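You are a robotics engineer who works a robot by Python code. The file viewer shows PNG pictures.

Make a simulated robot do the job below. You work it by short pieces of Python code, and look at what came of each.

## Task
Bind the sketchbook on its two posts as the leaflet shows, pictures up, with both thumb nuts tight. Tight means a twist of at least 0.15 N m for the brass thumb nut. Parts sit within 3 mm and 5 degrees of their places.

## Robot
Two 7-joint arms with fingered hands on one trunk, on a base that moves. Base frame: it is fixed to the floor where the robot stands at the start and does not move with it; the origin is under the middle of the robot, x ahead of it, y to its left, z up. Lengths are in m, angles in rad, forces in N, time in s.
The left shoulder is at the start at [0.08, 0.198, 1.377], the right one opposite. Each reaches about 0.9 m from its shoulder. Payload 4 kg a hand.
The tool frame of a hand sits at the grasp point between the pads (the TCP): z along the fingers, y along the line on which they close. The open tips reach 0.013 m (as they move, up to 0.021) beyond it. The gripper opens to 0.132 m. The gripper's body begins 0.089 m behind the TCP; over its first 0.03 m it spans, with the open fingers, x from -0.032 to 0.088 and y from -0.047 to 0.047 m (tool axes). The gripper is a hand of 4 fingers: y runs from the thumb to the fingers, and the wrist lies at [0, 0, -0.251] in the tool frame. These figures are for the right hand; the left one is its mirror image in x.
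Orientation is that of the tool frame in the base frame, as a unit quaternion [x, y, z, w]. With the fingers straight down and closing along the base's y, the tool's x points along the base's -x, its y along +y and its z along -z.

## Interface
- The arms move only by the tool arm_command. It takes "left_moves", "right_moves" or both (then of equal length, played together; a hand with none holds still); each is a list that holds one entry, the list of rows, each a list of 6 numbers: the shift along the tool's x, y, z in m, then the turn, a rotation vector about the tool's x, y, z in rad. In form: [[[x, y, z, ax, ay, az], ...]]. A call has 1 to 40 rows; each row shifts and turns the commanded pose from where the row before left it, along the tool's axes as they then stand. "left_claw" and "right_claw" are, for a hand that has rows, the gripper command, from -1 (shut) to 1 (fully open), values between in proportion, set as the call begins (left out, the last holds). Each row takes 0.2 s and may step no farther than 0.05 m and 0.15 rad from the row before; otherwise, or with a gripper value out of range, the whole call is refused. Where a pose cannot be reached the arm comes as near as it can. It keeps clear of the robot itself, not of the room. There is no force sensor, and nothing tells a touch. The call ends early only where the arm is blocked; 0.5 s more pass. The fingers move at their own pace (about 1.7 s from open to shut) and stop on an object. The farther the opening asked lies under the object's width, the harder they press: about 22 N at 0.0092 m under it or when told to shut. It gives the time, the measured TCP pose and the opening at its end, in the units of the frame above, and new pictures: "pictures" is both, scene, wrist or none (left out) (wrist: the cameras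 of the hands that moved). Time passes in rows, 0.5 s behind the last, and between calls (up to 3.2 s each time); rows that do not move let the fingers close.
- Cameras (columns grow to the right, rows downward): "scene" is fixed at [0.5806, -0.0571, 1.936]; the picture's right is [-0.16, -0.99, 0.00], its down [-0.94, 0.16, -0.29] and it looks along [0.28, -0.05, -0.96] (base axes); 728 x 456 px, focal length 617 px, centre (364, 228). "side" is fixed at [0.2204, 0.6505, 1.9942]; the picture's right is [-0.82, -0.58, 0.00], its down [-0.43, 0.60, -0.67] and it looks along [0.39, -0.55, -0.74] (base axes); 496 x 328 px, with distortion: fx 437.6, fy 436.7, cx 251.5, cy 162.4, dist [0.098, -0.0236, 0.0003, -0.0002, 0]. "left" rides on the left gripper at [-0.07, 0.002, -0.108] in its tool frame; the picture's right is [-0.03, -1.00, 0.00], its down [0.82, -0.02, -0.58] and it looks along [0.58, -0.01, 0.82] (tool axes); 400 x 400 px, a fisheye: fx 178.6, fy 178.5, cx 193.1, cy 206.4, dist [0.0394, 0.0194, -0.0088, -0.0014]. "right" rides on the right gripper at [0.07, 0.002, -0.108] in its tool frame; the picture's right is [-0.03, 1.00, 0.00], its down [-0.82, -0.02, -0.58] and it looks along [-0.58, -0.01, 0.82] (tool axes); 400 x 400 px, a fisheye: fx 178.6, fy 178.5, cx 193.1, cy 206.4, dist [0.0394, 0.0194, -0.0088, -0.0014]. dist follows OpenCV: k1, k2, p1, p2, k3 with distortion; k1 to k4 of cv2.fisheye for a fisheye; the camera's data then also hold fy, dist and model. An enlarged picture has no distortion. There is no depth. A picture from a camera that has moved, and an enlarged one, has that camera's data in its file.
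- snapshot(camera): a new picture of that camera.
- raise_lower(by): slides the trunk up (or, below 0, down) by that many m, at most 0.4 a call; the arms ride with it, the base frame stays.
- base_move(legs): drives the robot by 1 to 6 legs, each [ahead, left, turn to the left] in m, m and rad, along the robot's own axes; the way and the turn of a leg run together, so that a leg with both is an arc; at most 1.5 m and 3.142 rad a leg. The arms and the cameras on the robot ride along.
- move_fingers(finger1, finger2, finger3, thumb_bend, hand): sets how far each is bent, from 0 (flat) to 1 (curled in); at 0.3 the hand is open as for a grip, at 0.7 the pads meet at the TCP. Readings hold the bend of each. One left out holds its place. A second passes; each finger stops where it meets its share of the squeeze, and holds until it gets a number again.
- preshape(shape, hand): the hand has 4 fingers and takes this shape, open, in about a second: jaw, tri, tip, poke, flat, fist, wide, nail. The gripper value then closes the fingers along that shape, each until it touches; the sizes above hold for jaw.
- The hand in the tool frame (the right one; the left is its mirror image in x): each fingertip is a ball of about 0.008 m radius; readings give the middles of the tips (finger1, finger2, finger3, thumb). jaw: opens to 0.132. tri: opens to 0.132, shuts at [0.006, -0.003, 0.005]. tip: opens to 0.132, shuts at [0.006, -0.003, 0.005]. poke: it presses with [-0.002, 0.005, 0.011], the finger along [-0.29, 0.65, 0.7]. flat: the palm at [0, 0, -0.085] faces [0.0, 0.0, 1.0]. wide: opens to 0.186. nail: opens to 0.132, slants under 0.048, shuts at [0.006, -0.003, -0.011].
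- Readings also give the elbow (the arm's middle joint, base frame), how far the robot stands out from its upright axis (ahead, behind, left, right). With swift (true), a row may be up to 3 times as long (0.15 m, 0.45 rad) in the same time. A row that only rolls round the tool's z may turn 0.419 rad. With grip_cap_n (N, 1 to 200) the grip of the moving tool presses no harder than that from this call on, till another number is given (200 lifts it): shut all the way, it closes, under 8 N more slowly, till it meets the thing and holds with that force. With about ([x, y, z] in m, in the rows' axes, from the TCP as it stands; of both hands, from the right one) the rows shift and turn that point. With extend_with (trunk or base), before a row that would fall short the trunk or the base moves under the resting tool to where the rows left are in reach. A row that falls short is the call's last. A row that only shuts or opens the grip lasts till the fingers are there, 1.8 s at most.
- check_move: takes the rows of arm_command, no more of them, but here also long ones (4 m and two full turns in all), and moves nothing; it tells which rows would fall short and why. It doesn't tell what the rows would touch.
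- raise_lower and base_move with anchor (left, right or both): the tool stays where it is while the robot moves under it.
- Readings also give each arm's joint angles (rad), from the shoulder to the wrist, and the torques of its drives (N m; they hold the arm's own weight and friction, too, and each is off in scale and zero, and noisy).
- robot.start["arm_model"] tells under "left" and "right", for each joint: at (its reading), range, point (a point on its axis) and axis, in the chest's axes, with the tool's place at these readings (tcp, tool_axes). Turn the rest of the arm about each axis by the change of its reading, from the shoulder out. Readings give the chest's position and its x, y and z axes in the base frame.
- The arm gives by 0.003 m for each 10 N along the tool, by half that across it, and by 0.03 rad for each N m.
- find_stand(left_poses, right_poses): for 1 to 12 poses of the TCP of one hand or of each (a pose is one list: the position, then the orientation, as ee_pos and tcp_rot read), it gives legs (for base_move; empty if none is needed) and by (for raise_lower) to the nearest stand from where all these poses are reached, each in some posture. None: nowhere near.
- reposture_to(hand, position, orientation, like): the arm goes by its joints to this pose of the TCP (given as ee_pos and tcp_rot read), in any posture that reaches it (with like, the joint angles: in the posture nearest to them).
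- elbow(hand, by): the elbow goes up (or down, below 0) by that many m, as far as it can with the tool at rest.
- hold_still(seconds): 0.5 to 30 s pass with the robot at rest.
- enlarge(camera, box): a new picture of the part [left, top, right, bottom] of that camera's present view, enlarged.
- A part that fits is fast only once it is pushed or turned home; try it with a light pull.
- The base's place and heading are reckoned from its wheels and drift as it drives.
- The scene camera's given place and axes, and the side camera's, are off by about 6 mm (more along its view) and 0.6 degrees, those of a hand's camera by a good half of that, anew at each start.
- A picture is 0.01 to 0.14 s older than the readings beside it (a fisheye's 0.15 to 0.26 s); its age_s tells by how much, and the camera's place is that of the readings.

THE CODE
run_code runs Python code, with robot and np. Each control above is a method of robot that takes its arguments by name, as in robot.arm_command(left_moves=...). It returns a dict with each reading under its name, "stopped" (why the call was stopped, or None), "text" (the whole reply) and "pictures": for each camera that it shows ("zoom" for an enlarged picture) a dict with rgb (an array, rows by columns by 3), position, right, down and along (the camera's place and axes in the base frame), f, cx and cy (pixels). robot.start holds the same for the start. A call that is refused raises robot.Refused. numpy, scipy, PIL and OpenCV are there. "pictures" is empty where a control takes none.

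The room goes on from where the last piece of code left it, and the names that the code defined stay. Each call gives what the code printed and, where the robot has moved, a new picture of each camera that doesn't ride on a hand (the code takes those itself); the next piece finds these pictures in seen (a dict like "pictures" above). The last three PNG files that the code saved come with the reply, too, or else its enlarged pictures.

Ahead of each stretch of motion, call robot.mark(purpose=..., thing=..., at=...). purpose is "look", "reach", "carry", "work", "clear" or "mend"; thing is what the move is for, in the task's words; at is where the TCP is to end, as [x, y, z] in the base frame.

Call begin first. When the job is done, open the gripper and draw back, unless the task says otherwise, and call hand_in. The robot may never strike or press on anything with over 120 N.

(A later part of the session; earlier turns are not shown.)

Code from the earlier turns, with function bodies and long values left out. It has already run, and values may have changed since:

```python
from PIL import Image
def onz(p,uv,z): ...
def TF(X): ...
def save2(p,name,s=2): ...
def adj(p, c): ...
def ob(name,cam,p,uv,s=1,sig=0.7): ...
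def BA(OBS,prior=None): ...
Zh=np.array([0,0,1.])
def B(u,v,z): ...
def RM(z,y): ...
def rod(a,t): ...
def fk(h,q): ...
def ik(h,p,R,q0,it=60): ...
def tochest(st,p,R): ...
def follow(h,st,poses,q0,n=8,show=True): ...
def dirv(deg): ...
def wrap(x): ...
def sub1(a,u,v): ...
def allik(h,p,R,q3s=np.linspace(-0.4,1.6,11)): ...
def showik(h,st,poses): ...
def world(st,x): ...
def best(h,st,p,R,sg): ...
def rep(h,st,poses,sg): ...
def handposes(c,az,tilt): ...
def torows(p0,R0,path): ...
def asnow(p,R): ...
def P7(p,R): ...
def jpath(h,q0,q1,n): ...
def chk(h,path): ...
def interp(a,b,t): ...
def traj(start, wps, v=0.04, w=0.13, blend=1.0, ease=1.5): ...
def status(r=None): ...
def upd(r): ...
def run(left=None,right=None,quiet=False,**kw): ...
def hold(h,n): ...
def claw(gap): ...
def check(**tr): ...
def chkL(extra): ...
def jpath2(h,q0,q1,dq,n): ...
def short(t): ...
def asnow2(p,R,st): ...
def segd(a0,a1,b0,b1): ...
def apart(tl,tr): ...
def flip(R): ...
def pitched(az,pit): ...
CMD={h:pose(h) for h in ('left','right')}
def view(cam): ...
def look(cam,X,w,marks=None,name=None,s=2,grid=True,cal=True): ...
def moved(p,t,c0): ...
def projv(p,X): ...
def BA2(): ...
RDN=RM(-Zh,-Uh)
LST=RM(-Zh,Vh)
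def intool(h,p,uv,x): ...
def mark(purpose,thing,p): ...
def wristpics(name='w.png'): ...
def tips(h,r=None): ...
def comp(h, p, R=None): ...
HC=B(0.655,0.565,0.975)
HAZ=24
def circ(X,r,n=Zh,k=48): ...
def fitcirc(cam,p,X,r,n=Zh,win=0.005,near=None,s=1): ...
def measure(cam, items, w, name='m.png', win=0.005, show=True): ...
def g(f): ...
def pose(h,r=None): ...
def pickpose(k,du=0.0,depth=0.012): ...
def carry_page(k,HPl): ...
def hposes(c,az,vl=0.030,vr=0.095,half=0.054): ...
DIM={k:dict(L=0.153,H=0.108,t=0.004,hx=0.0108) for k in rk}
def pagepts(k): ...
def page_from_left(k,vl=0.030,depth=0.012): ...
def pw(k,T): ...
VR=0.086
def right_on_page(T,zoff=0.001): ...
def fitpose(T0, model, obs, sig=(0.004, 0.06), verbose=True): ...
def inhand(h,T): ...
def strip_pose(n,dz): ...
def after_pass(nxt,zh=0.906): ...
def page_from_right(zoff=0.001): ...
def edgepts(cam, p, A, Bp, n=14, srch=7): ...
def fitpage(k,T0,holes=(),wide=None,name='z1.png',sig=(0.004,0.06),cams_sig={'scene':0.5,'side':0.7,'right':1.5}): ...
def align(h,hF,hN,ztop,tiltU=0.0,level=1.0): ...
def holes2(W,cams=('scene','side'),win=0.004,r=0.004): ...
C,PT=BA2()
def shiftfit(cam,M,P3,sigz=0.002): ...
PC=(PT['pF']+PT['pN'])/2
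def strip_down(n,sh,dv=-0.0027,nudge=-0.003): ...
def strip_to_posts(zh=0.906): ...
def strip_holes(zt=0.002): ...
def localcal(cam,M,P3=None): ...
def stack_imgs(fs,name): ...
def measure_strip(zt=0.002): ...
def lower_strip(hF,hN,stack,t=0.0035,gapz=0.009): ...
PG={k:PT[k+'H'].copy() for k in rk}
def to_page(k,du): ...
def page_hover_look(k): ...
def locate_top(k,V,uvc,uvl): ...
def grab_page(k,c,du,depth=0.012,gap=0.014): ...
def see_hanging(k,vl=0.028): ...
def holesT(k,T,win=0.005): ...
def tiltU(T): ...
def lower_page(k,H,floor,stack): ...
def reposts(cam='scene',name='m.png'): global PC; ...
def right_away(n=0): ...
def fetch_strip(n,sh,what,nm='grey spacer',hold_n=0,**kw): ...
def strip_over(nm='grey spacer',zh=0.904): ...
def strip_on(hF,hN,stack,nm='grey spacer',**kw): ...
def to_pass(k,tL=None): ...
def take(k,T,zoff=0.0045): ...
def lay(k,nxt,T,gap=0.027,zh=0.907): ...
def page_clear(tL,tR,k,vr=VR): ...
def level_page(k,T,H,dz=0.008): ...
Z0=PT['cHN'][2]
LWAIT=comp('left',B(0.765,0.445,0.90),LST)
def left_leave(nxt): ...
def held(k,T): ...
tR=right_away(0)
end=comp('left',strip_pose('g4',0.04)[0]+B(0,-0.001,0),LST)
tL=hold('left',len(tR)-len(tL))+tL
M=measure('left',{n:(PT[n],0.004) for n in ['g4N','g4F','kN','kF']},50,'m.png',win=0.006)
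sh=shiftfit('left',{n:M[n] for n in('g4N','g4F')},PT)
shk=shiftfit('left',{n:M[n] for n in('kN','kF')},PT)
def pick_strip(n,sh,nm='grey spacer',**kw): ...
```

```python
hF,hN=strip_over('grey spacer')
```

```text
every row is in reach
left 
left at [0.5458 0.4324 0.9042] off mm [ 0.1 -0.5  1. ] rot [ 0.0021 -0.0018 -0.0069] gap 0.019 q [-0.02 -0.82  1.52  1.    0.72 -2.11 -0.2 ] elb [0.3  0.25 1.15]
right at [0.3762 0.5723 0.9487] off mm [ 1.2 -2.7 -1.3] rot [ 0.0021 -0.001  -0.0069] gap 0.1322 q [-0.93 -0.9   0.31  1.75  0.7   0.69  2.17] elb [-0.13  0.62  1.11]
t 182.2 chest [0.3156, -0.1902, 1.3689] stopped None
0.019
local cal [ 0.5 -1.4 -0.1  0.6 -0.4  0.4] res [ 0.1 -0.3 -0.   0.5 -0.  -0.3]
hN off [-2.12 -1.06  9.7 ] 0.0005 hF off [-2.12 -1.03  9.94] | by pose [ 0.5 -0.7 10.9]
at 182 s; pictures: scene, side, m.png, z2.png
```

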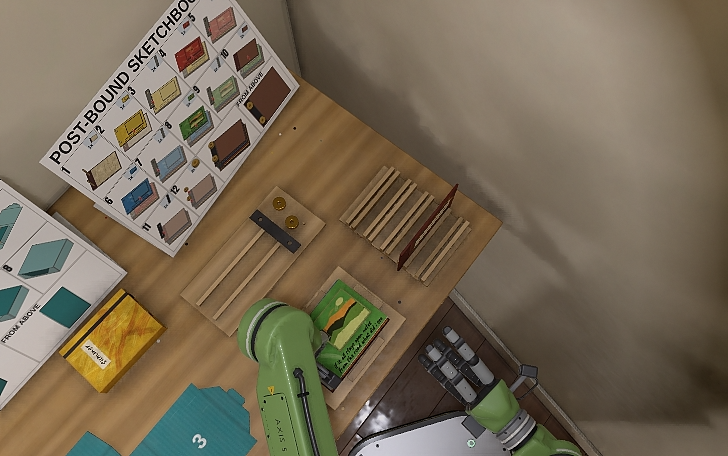

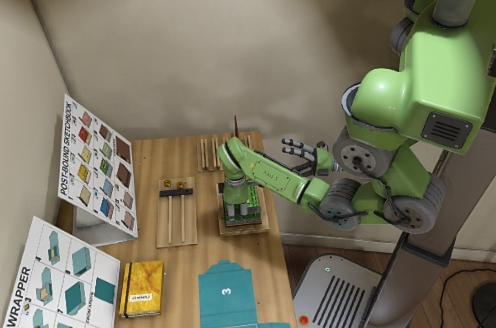

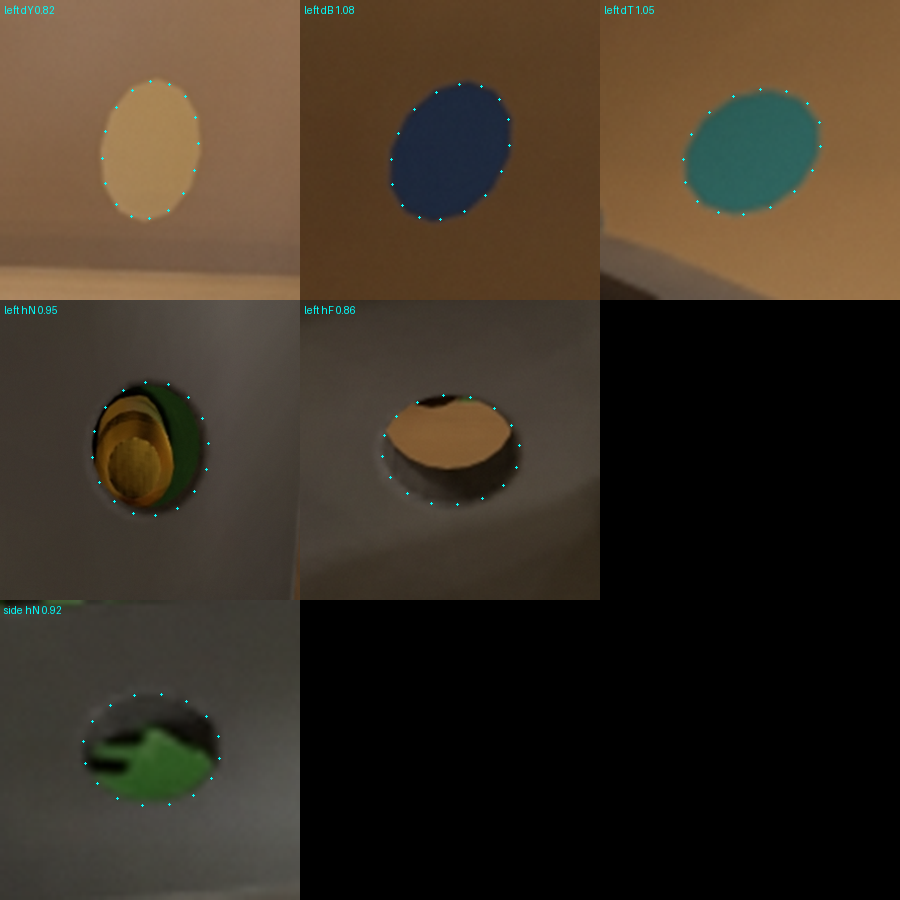

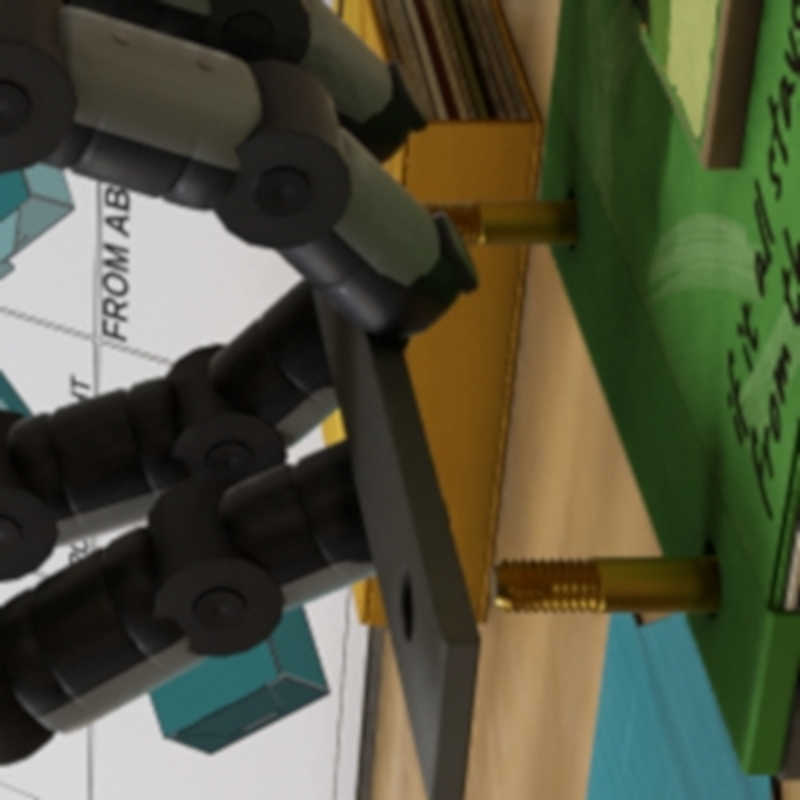

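```python
strip_on(hF,hN,Z0+0.028,t=0.004,gapz=0.008)
```

```text
left at [0.5471 0.4331 0.8843] off mm [-0.7 -0.9  2.3] rot [ 0.0021 -0.0007 -0.0066] gap 0.0188 q [-0.02 -0.78  1.46  0.98  0.69 -2.05 -0.23] elb [0.3  0.25 1.14]
right at [0.3757 0.573  0.9499] off mm [ 0.7 -2.  -0.1] rot [ 0.0021 -0.001  -0.0069] gap 0.1322 q [-0.93 -0.9   0.31  1.75  0.7   0.69  2.17] elb [-0.13  0.62  1.11]
t 183.8 chest [0.3153, -0.1903, 1.3689] stopped None
at 184 s; pictures: scene, side, z1.png
```

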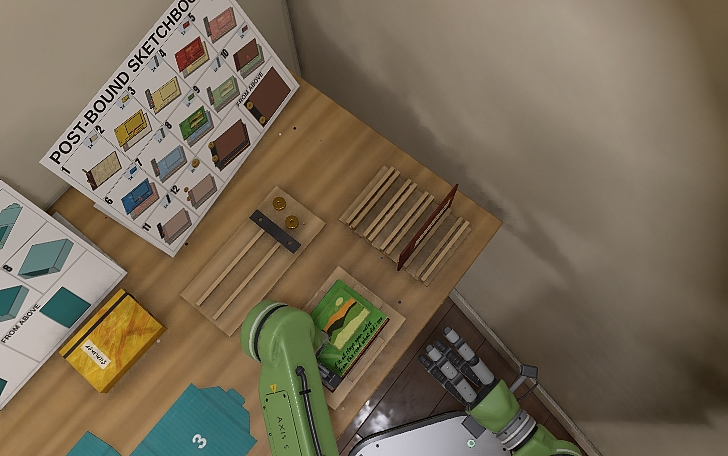

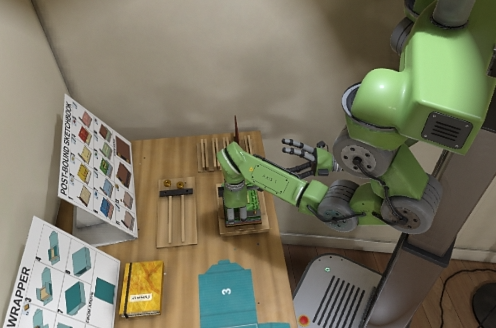

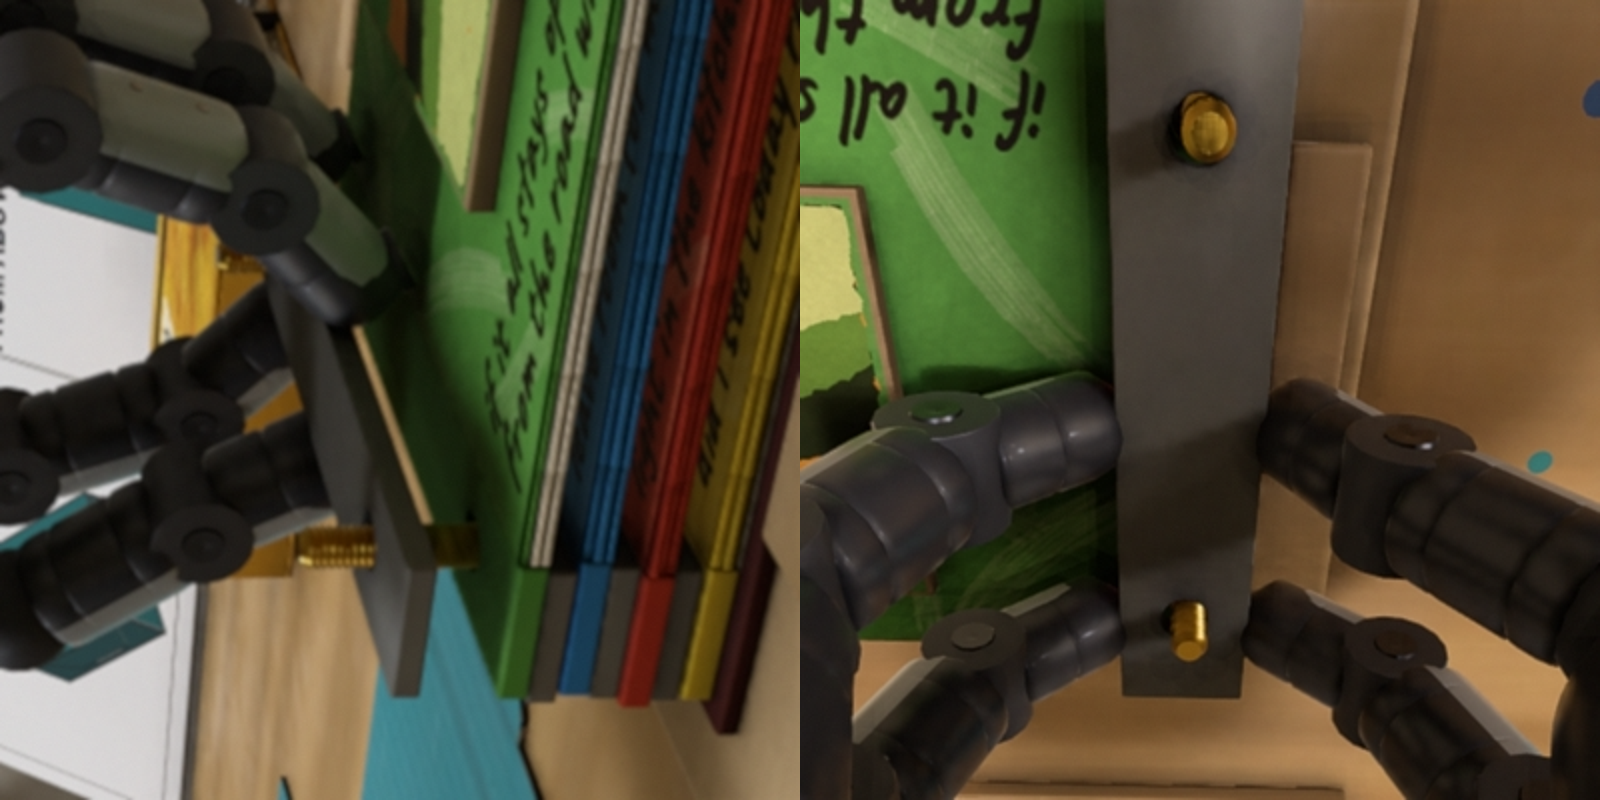

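```python
print({k:TF(v) for k,v in PG.items()})
c=PG['cover']
look('scene',c+B(0,0.08,-0.05),130,{'c':c,'e':c+B(0,0.16,0),'b':c+B(0,0,-0.114)},'z1.png')
look('right',c+B(0,0.08,-0.05),200,{'c':c,'e':c+B(0,0.16,0),'b':c+B(0,0,-0.114)},'z2.png')
```

```text
{'red': array([0.6295, 0.6636, 0.936 ]), 'green': array([0.5896, 0.6606, 0.936 ]), 'yellow': array([0.5494, 0.6638, 0.9358]), 'cover': array([0.5123, 0.6576, 0.9416]), 'blue': array([0.4695, 0.6634, 0.9365])}
at 184 s; pictures: z1.png, z2.png
```

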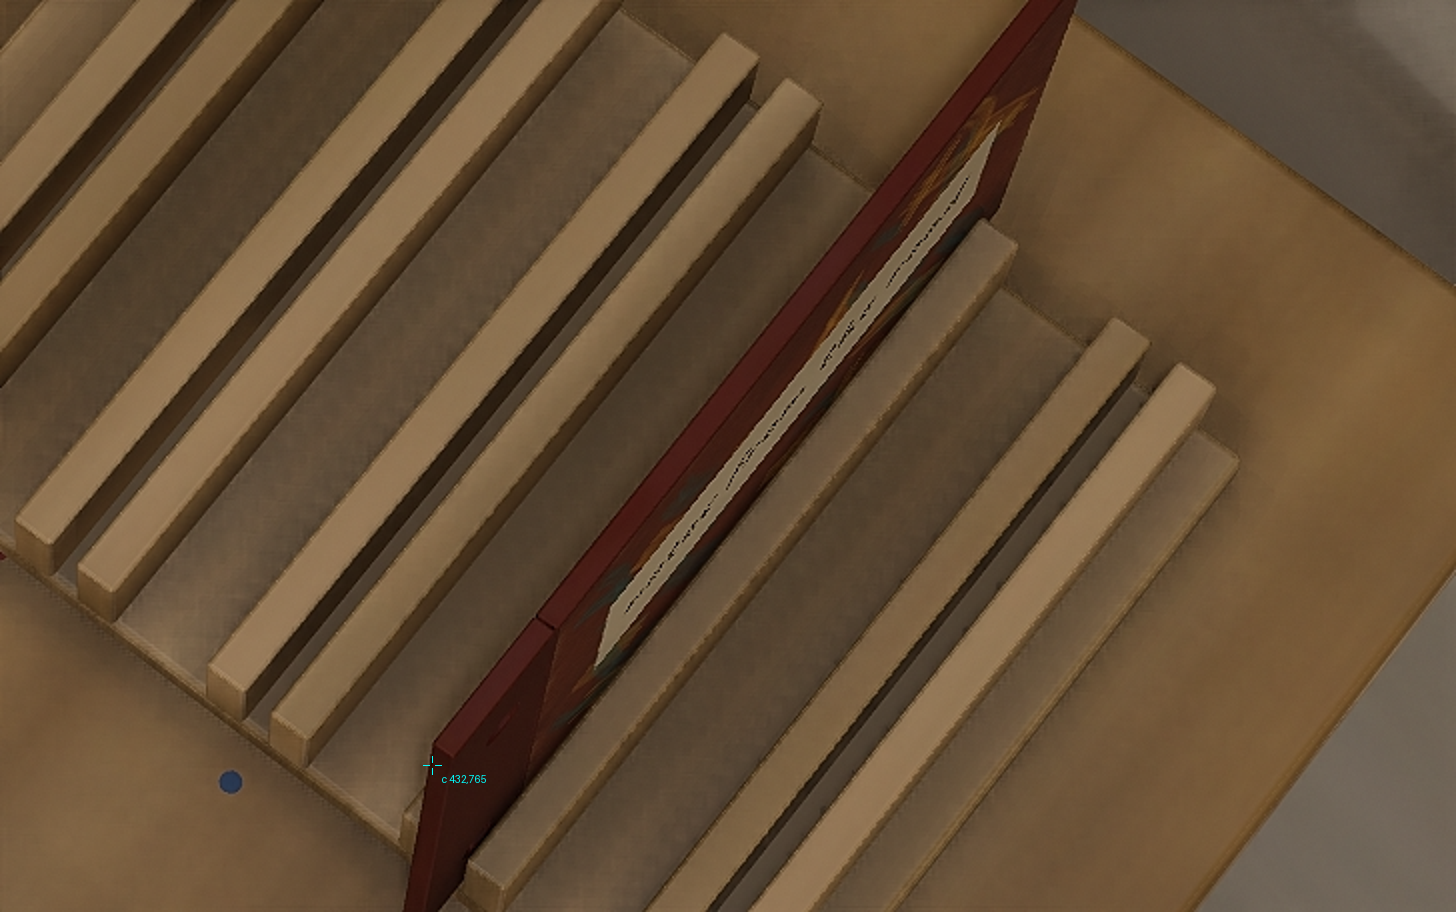

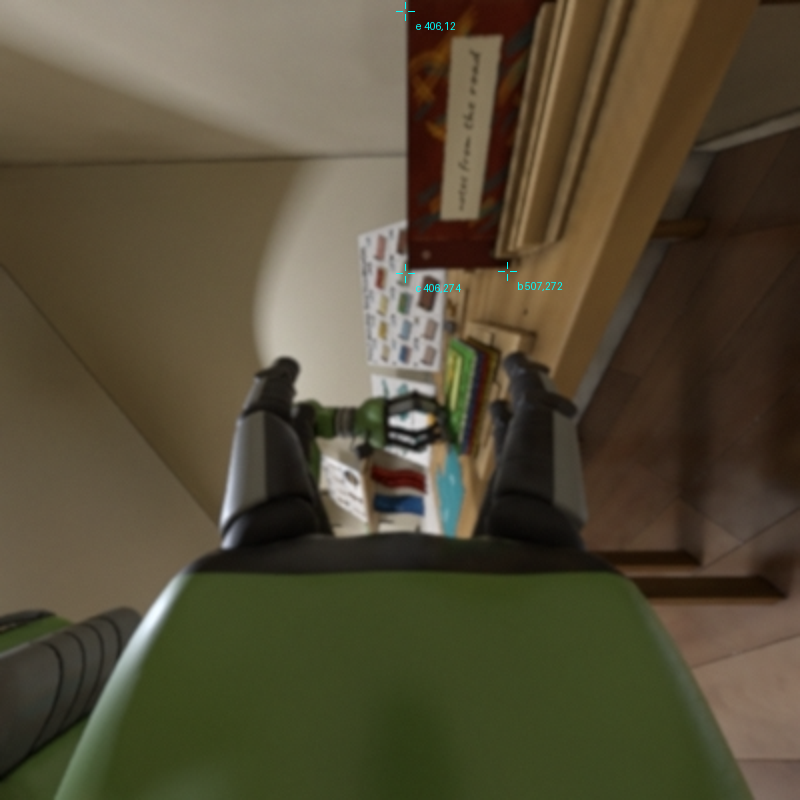

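```python
c=PG['cover']
V=look('scene',c+B(0,0.08,-0.05),130,None);q=adj(V,C['scene'])
c2=onz(q,np.array([440,748.5])/2,c[2]);l2=onz(q,np.array([546,621])/2,c[2]);e2=onz(q,np.array([1043,10])/2,c[2])
print(TF(c2),TF(l2),TF(e2))
PG['cover']=c2
tL=to_page('cover',0.0015);print(len(tL),check(left=tL))
mark('reach','front cover',tL[-1][0])
r=run(left=tL,left_claw=claw(0.027))
V1=page_hover_look('cover')
look('side',PC-0.02*Zh,80,None,'z3.png')
```

```text
[0.5129 0.6604 0.9416] [0.5124 0.6855 0.9416] [0.5115 0.8091 0.9416]
18 every row is in reach
left 
left at [0.516  0.6916 0.9532] off mm [ 0.9  0.4 -1.2] rot [ 0.0011  0.0019 -0.0035] gap 0.0264 q [-0.48  0.18  0.98  0.64  0.82 -2.26 -1.22] elb [0.38 0.42 1.17]
right at [0.3761 0.5749 0.9499] off mm [ 1.1 -0.1 -0.1] rot [ 0.0021 -0.001  -0.0069] gap 0.1322 q [-0.93 -0.92  0.34  1.73  0.69  0.7   2.18] elb [-0.13  0.62  1.11]
t 188.6 chest [0.3174, -0.1914, 1.3685] stopped None
at 189 s; pictures: scene, side, z1.png, z3.png
```

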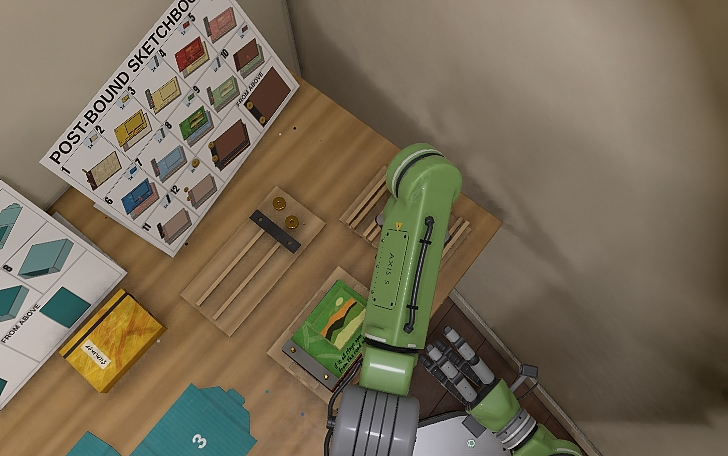

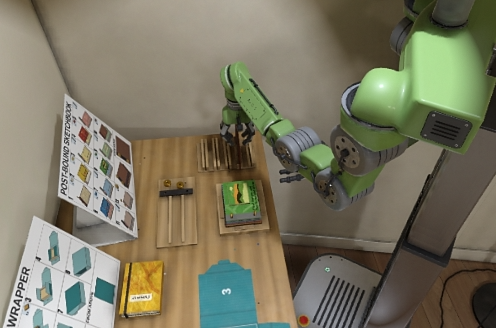

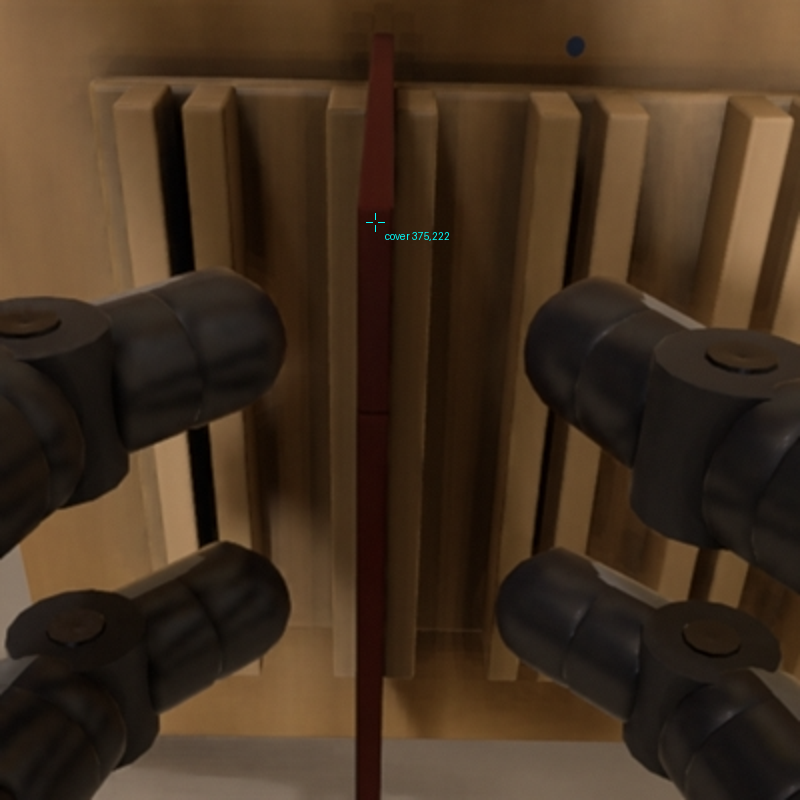

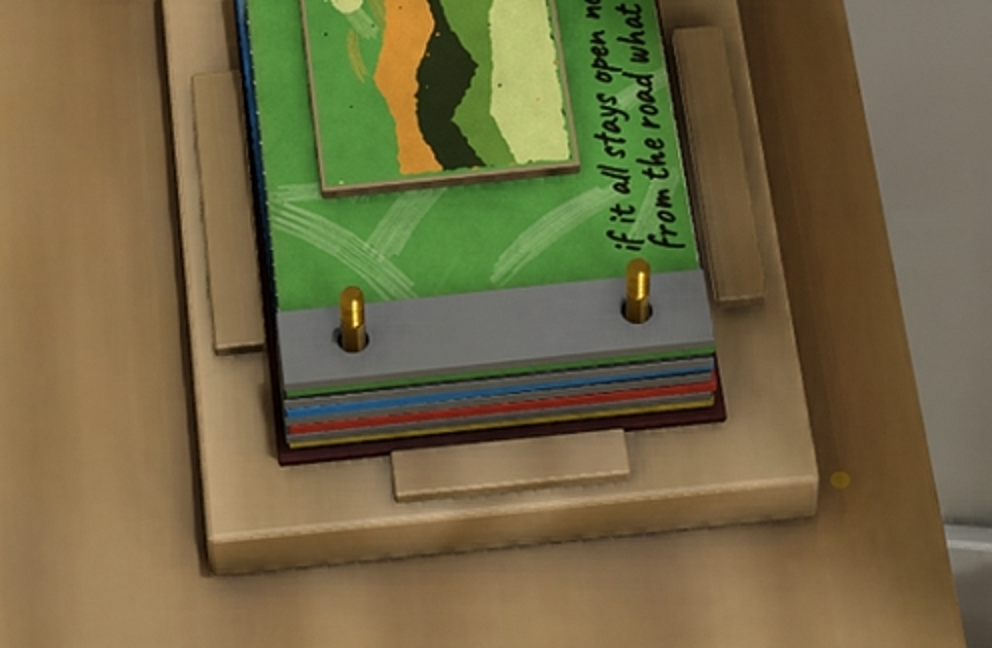

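```python
c=locate_top('cover',V1,(376,208),(373,412))
grab_page('cover',c+B(0,0.001,0),0.0012,gap=0.015)
```

```text
corner [0.513  0.6588 0.9416] moved mm [ 0.1 -1.5  0. ] strip width [-0.0001  0.0247  0.    ]
[0.514  0.6891 0.9354] [[-0.0174, 0.0082, 0.0051], [0.0175, 0.008, 0.0044], [0.0176, -0.0055, 0.0052], [-0.0177, -0.0055, 0.005]]
left at [0.5137 0.6891 0.9438] off mm [ 0.4 -0.4 -0. ] rot [-0.0007  0.0028  0.0022] gap 0.0002 q [-0.48  0.17  0.96  0.65  0.8  -2.24 -1.24] elb [0.38 0.41 1.17]
right at [0.3761 0.5749 0.95  ] off mm [ 1.1 -0.1  0. ] rot [ 0.0021 -0.001  -0.0069] gap 0.1322 q [-0.93 -0.92  0.34  1.73  0.69  0.7   2.18] elb [-0.13  0.62  1.11]
t 192.6 chest [0.3174, -0.1914, 1.3685] stopped None
[[-0.0174, 0.0082, 0.0051], [0.0175, 0.008, 0.0044], [0.0176, -0.0055, 0.0052], [-0.0177, -0.0055, 0.005]]
at 193 s; pictures: scene, side, z1.png
```

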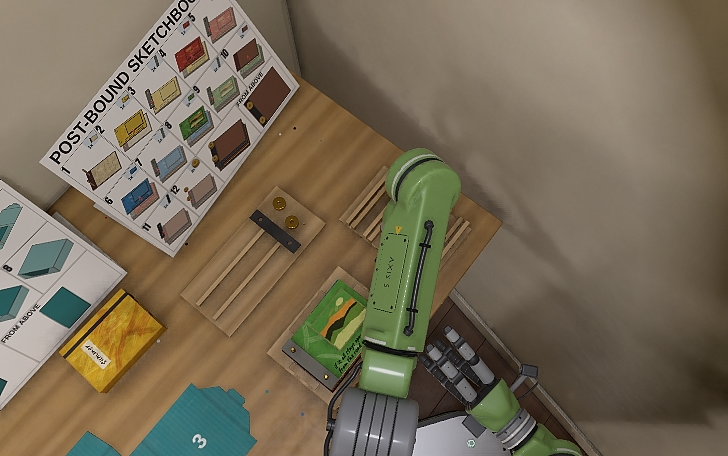

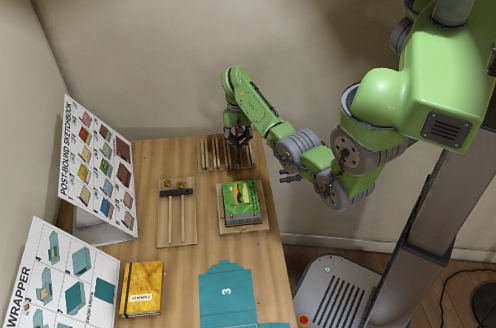

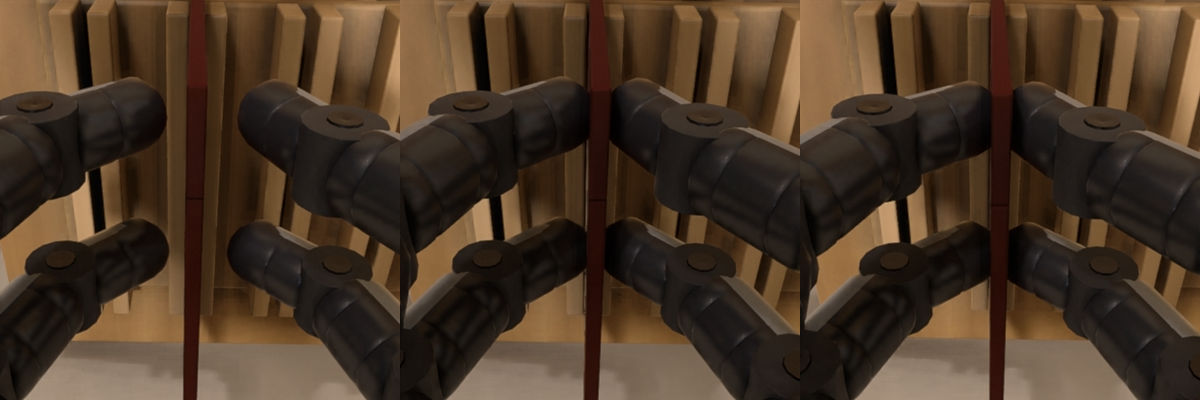

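```python
k='cover'
hp=hposes(HC,HAZ,half=DIM[k]['H']/2);tL=carry_page(k,hp[0])
Tp=page_from_left(k);p_,R_=inhand('left',Tp);m=pagepts(k)
for p,R in tL: print([TF(p+R@(p_+R_@m[n])).round(3) for n in('BH','BE')])
r=to_pass(k,tL)
Tc,V2=see_hanging(k,vl=0.031)
```

```text
[array([0.511, 0.659, 0.839]), array([0.511, 0.819, 0.839])]
[array([0.511, 0.658, 0.846]), array([0.511, 0.818, 0.846])]
[array([0.511, 0.649, 0.855]), array([0.511, 0.809, 0.855])]
[array([0.512, 0.63 , 0.864]), array([0.511, 0.79 , 0.864])]
[array([0.512, 0.605, 0.873]), array([0.512, 0.765, 0.873])]
[array([0.513, 0.579, 0.882]), array([0.512, 0.739, 0.882])]
[array([0.515, 0.554, 0.89 ]), array([0.514, 0.714, 0.89 ])]
[array([0.518, 0.528, 0.897]), array([0.517, 0.688, 0.897])]
[array([0.525, 0.505, 0.903]), array([0.523, 0.665, 0.903])]
[array([0.542, 0.493, 0.908]), array([0.533, 0.653, 0.907])]
[array([0.569, 0.492, 0.91 ]), array([0.55, 0.65, 0.91])]
[array([0.598, 0.492, 0.912]), array([0.567, 0.649, 0.912])]
[array([0.627, 0.493, 0.914]), array([0.584, 0.647, 0.914])]
[array([0.656, 0.493, 0.916]), array([0.602, 0.644, 0.916])]
[array([0.676, 0.494, 0.918]), array([0.614, 0.642, 0.917])]
[array([0.684, 0.494, 0.918]), array([0.619, 0.641, 0.918])]
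16 20 every row is in reach
left  [0.18 0.18 0.17 0.16 0.15 0.15 0.15 0.16 0.17 0.19 0.21 0.24 0.25 0.24 0.22 0.19 0.16 0.13 0.1  0.09]
left at [0.6746 0.5222 1.0245] off mm [ 1.1 -0.7 -0.5] rot [-0.0035  0.0023 -0.0034] gap 0.0002 q [-0.01  0.04  1.28  0.64  1.03 -2.56 -1.88] elb [0.43 0.34 1.2 ]
right at [0.6138 0.5716 0.9757] off mm [ 2.1 -1.   0.7] rot [ 0.0001 -0.0041 -0.0066] gap 0.1322 q [-0.9  -0.24  0.49  1.18  1.2   0.82  1.57] elb [0.09 0.55 1.05]
t 197.8 chest [0.3177, -0.1879, 1.3686] stopped None
page fit: shift mm [-2.4  1.1 -0.4] turn deg [-0.74 -1.36 -0.36] inliers 72 74 hole res []
page fit: shift mm [0. 0. 0.] turn deg [-0.05 -0.03  0.  ] inliers 72 74 hole res []
grip point in tool [0.0012 0.0021 0.0336]
at 198 s; pictures: scene, side, z1.png, z2.png
```

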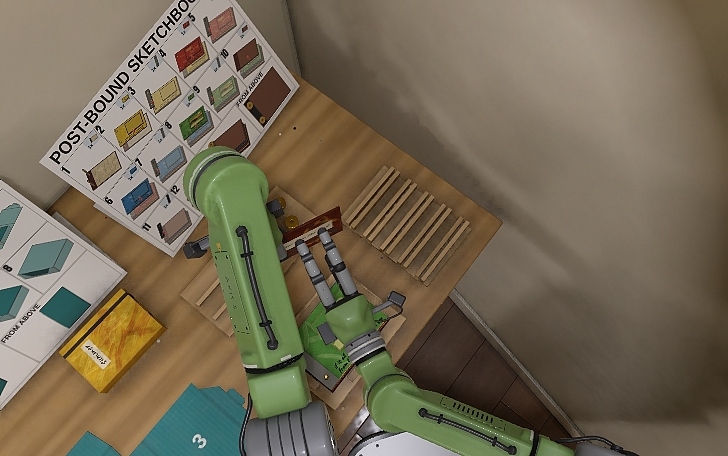

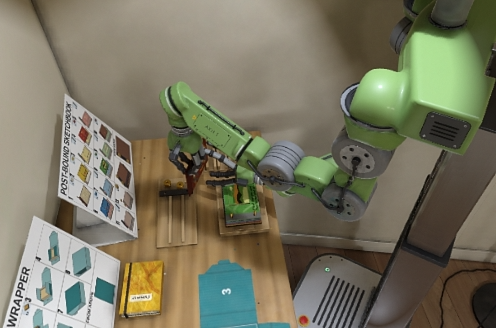

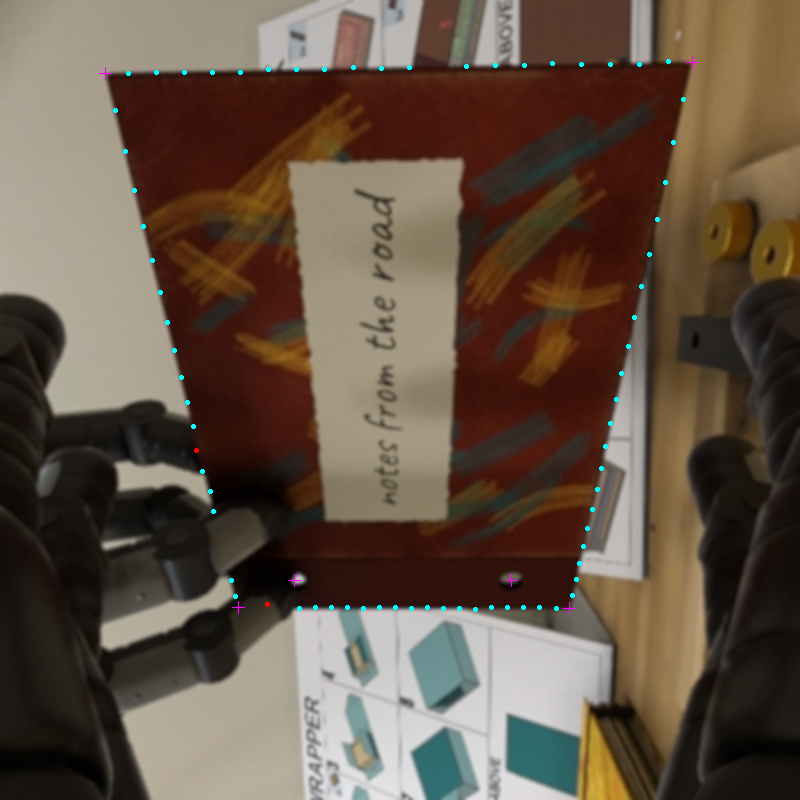

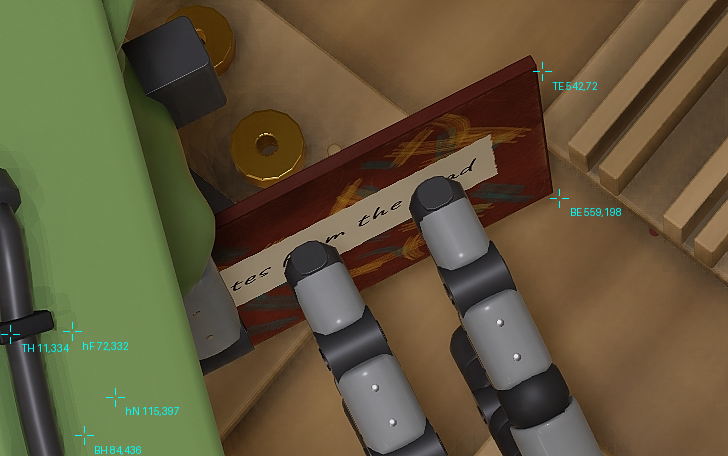

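```python
T=take('cover',Tc,zoff=0.005)
```

```text
page fit: shift mm [ 1.5  2.6 -0.5] turn deg [ 0.07  0.22 -0.01] inliers 72 73 hole res []
grip point in tool [ 0.0008 -0.0004  0.009 ]
left at [0.6743 0.5219 1.0242] off mm [ 0.8 -1.  -0.8] rot [-0.0035  0.0023 -0.0006] gap 0.0002 q [-0.01  0.04  1.28  0.64  1.03 -2.57 -1.88] elb [0.43 0.34 1.2 ]
right at [0.6429 0.5847 0.9725] off mm [ 2.  -2.1 -0.8] rot [ 0.0064 -0.0026 -0.0084] gap 0.1123 q [-0.84 -0.15  0.47  1.11  1.21  0.74  1.6 ] elb [0.12 0.54 1.05]
t 200.3 chest [0.3179, -0.1877, 1.3686] stopped None
page fit: shift mm [-2.9 -2.   0.5] turn deg [-0.66 -0.3  -0.45] inliers 72 73 hole res []
held at [array([-0.0155, -0.0575,  0.0014]), array([ 0.0205, -0.0572,  0.0014]), array([-0.0166,  0.0565, -0.0005]), array([ 0.0194,  0.0568, -0.0005])] [[0.0188, 0.0639, 0.0059], [-0.0182, 0.0628, 0.0049], [-0.0185, -0.0648, 0.0043], [0.0191, -0.064, 0.0048]]
at 200 s; pictures: scene, side, z1.png, z2.png
```

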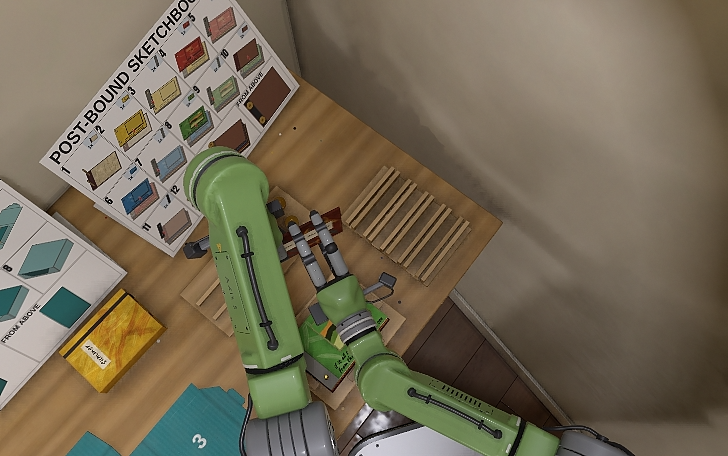

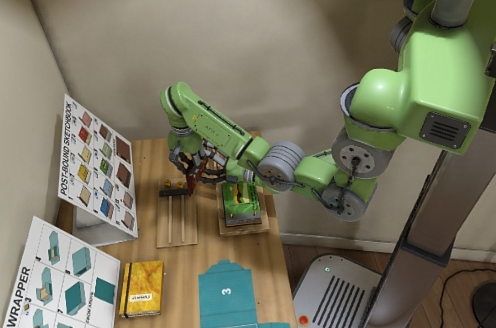

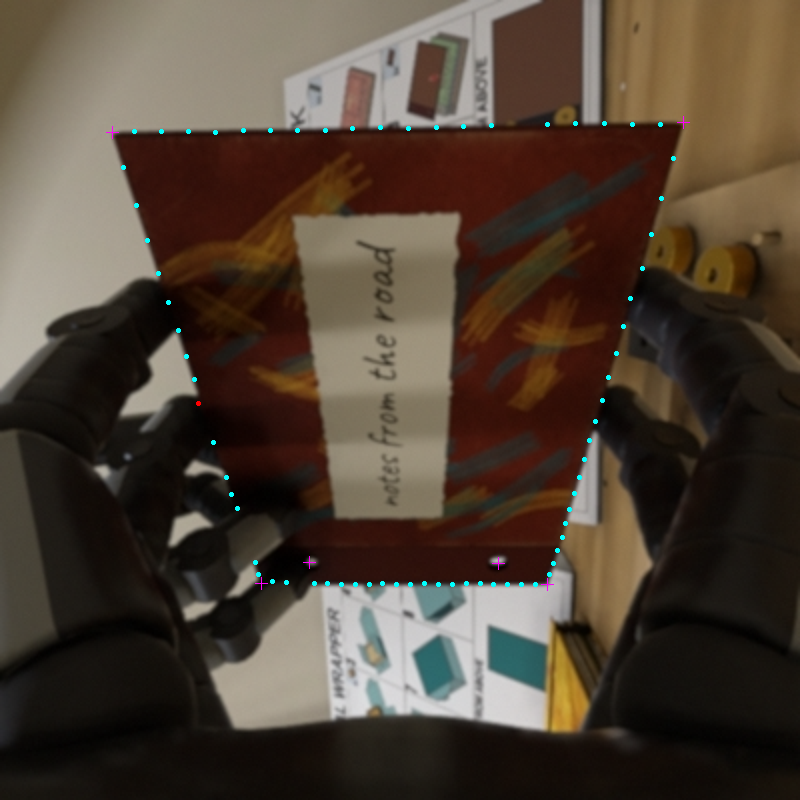

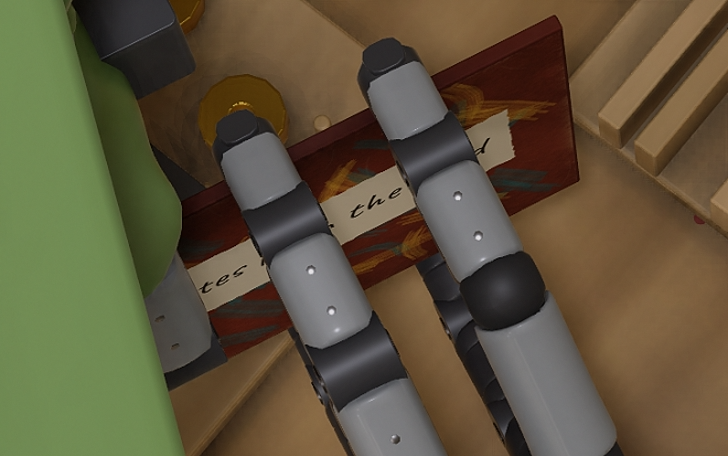

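```python
tL=left_leave(LWAIT);print(len(tL),check(left=tL),page_clear(tL,hold('right',1),'cover'))
mark('clear','front cover',tL[-1][0])
r=run(left=tL,left_claw=claw(0.027));print(r['right_fingertips'])
T=held('cover',T)
```

```text
22 every row is in reach
left  [ 7.  7.  7.  7.  7. 10. 19. 30. 35. 37. 40. 43. 49. 52. 53. 47. 42. 39. 39. 42. 35. 31.]
left at [0.7635 0.4446 0.9001] off mm [-0.4 -2.3  0.4] rot [ 0.0002 -0.0025  0.0006] gap 0.0268 q [ 0.21  0.24  1.    0.34  0.62 -1.92 -0.54] elb [0.48 0.32 1.19]
right at [0.6429 0.5844 0.9722] off mm [ 1.9 -2.4 -1.1] rot [ 0.0064 -0.0026 -0.0084] gap 0.111 q [-0.84 -0.14  0.46  1.11  1.2   0.75  1.61] elb [0.12 0.55 1.05]
t 206.9 chest [0.3187, -0.1884, 1.3706] stopped None
[[0.0178, 0.0624, 0.0051], [-0.0176, 0.0616, 0.006], [-0.0187, -0.0626, 0.0052], [0.0191, -0.0627, 0.0065]]
page fit: shift mm [-2.3 -1.4 -0.8] turn deg [-0.51  1.52  0.14] inliers 66 74 hole res []
held at [array([-0.0157, -0.0571,  0.0011]), array([ 0.0203, -0.0568,  0.0021]), array([-0.0165,  0.0569, -0.0018]), array([ 0.0195,  0.0572, -0.0008])]
at 207 s; pictures: scene, side, z1.png
```

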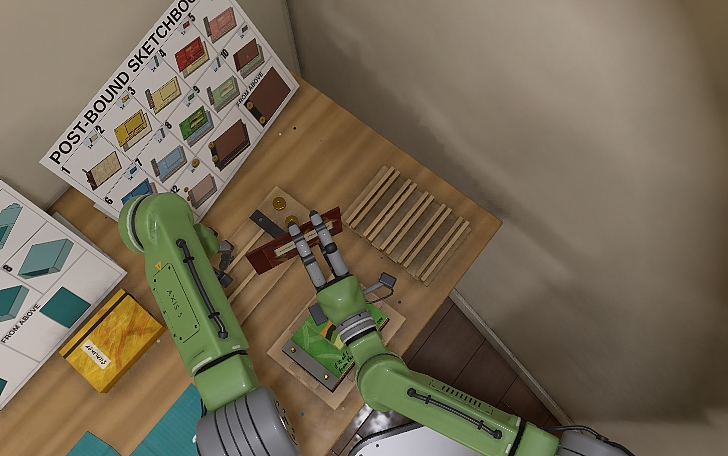

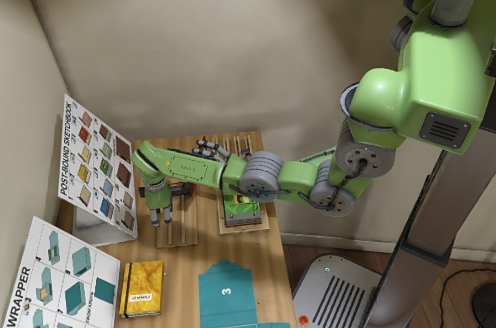

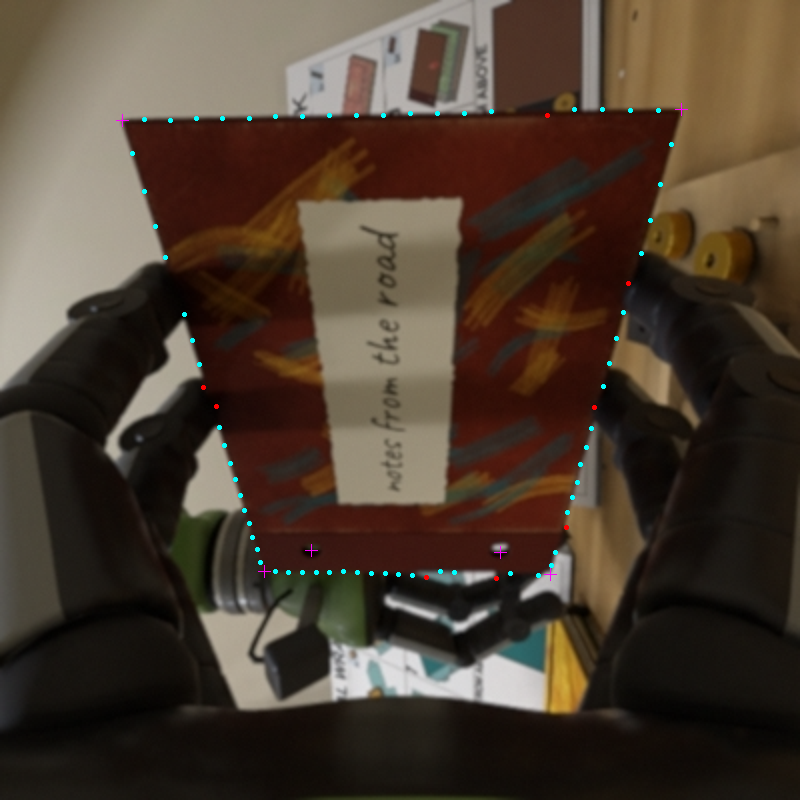

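```python
p_,R_=inhand('right',T)
end=comp('right',PC+B(0,VR+0.002,0.912-PC[2]),RDN)
tR=traj(CMD['right'],[(B(0.60,0.565,0.975),pitched(21,30)),(B(0.555,0.54,0.953),pitched(11,62)),end],v=0.028,w=0.09,ease=3)
print(len(tR),check(right=tR),page_clear(hold('left',1),tR,'cover'))
mark('carry','front cover',tR[-1][0])
r=run(right=tR);print(r['right_fingertips'])
p,R=pose('right');T=fitpage('cover',(p+R@p_,R@R_));print('page axes',TF(T[1][:,0]),TF(T[1][:,1]),inhand('right',T)[0])
look('side',PC+0.01*Zh,80,None,'z3.png')
H=holesT('cover',T)
```

```text
22 every row is in reach
right  [ 30.  30.  29.  28.  27.  27.  27.  26.  26.  28.  32.  38.  45.  53.  63.  73.  85.  97. 109. 118. 124. 126.]
left at [0.7634 0.4449 0.9001] off mm [-0.5 -2.   0.4] rot [ 0.0002 -0.0025  0.0006] gap 0.0268 q [ 0.21  0.23  1.01  0.34  0.62 -1.92 -0.54] elb [0.48 0.32 1.19]
right at [0.5257 0.5218 0.9121] off mm [ 2.3 -1.9 -1. ] rot [-0.0003  0.007   0.0018] gap 0.1107 q [-0.71 -0.06  1.26  0.45  2.45  2.04 -0.59] elb [0.22 0.55 1.18]
t 211.8 chest [0.3191, -0.1881, 1.3706] stopped None
[[0.0178, 0.0624, 0.0051], [-0.0176, 0.0616, 0.006], [-0.0187, -0.0626, 0.0052], [0.0191, -0.0627, 0.0065]]
page fit: shift mm [-0.8 -0.2 -0.3] turn deg [0.81 0.01 0.32] inliers 65 71 hole res []
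page axes [-0.0126  0.9998 -0.0173] [ 0.9998  0.0123 -0.0177] [-0.0843  0.0002 -0.0018]
hF off mm [ 1.27  2.18 21.33] [0.0, 0.0] vs hand cam [ 0.3 -2.6 -1.7]
hN off mm [ 1.4   1.02 22.75] [0.0001, 0.0001] vs hand cam [ 0.3 -2.7 -1.5]
at 212 s; pictures: scene, side, z1.png, z3.png, m.png
```

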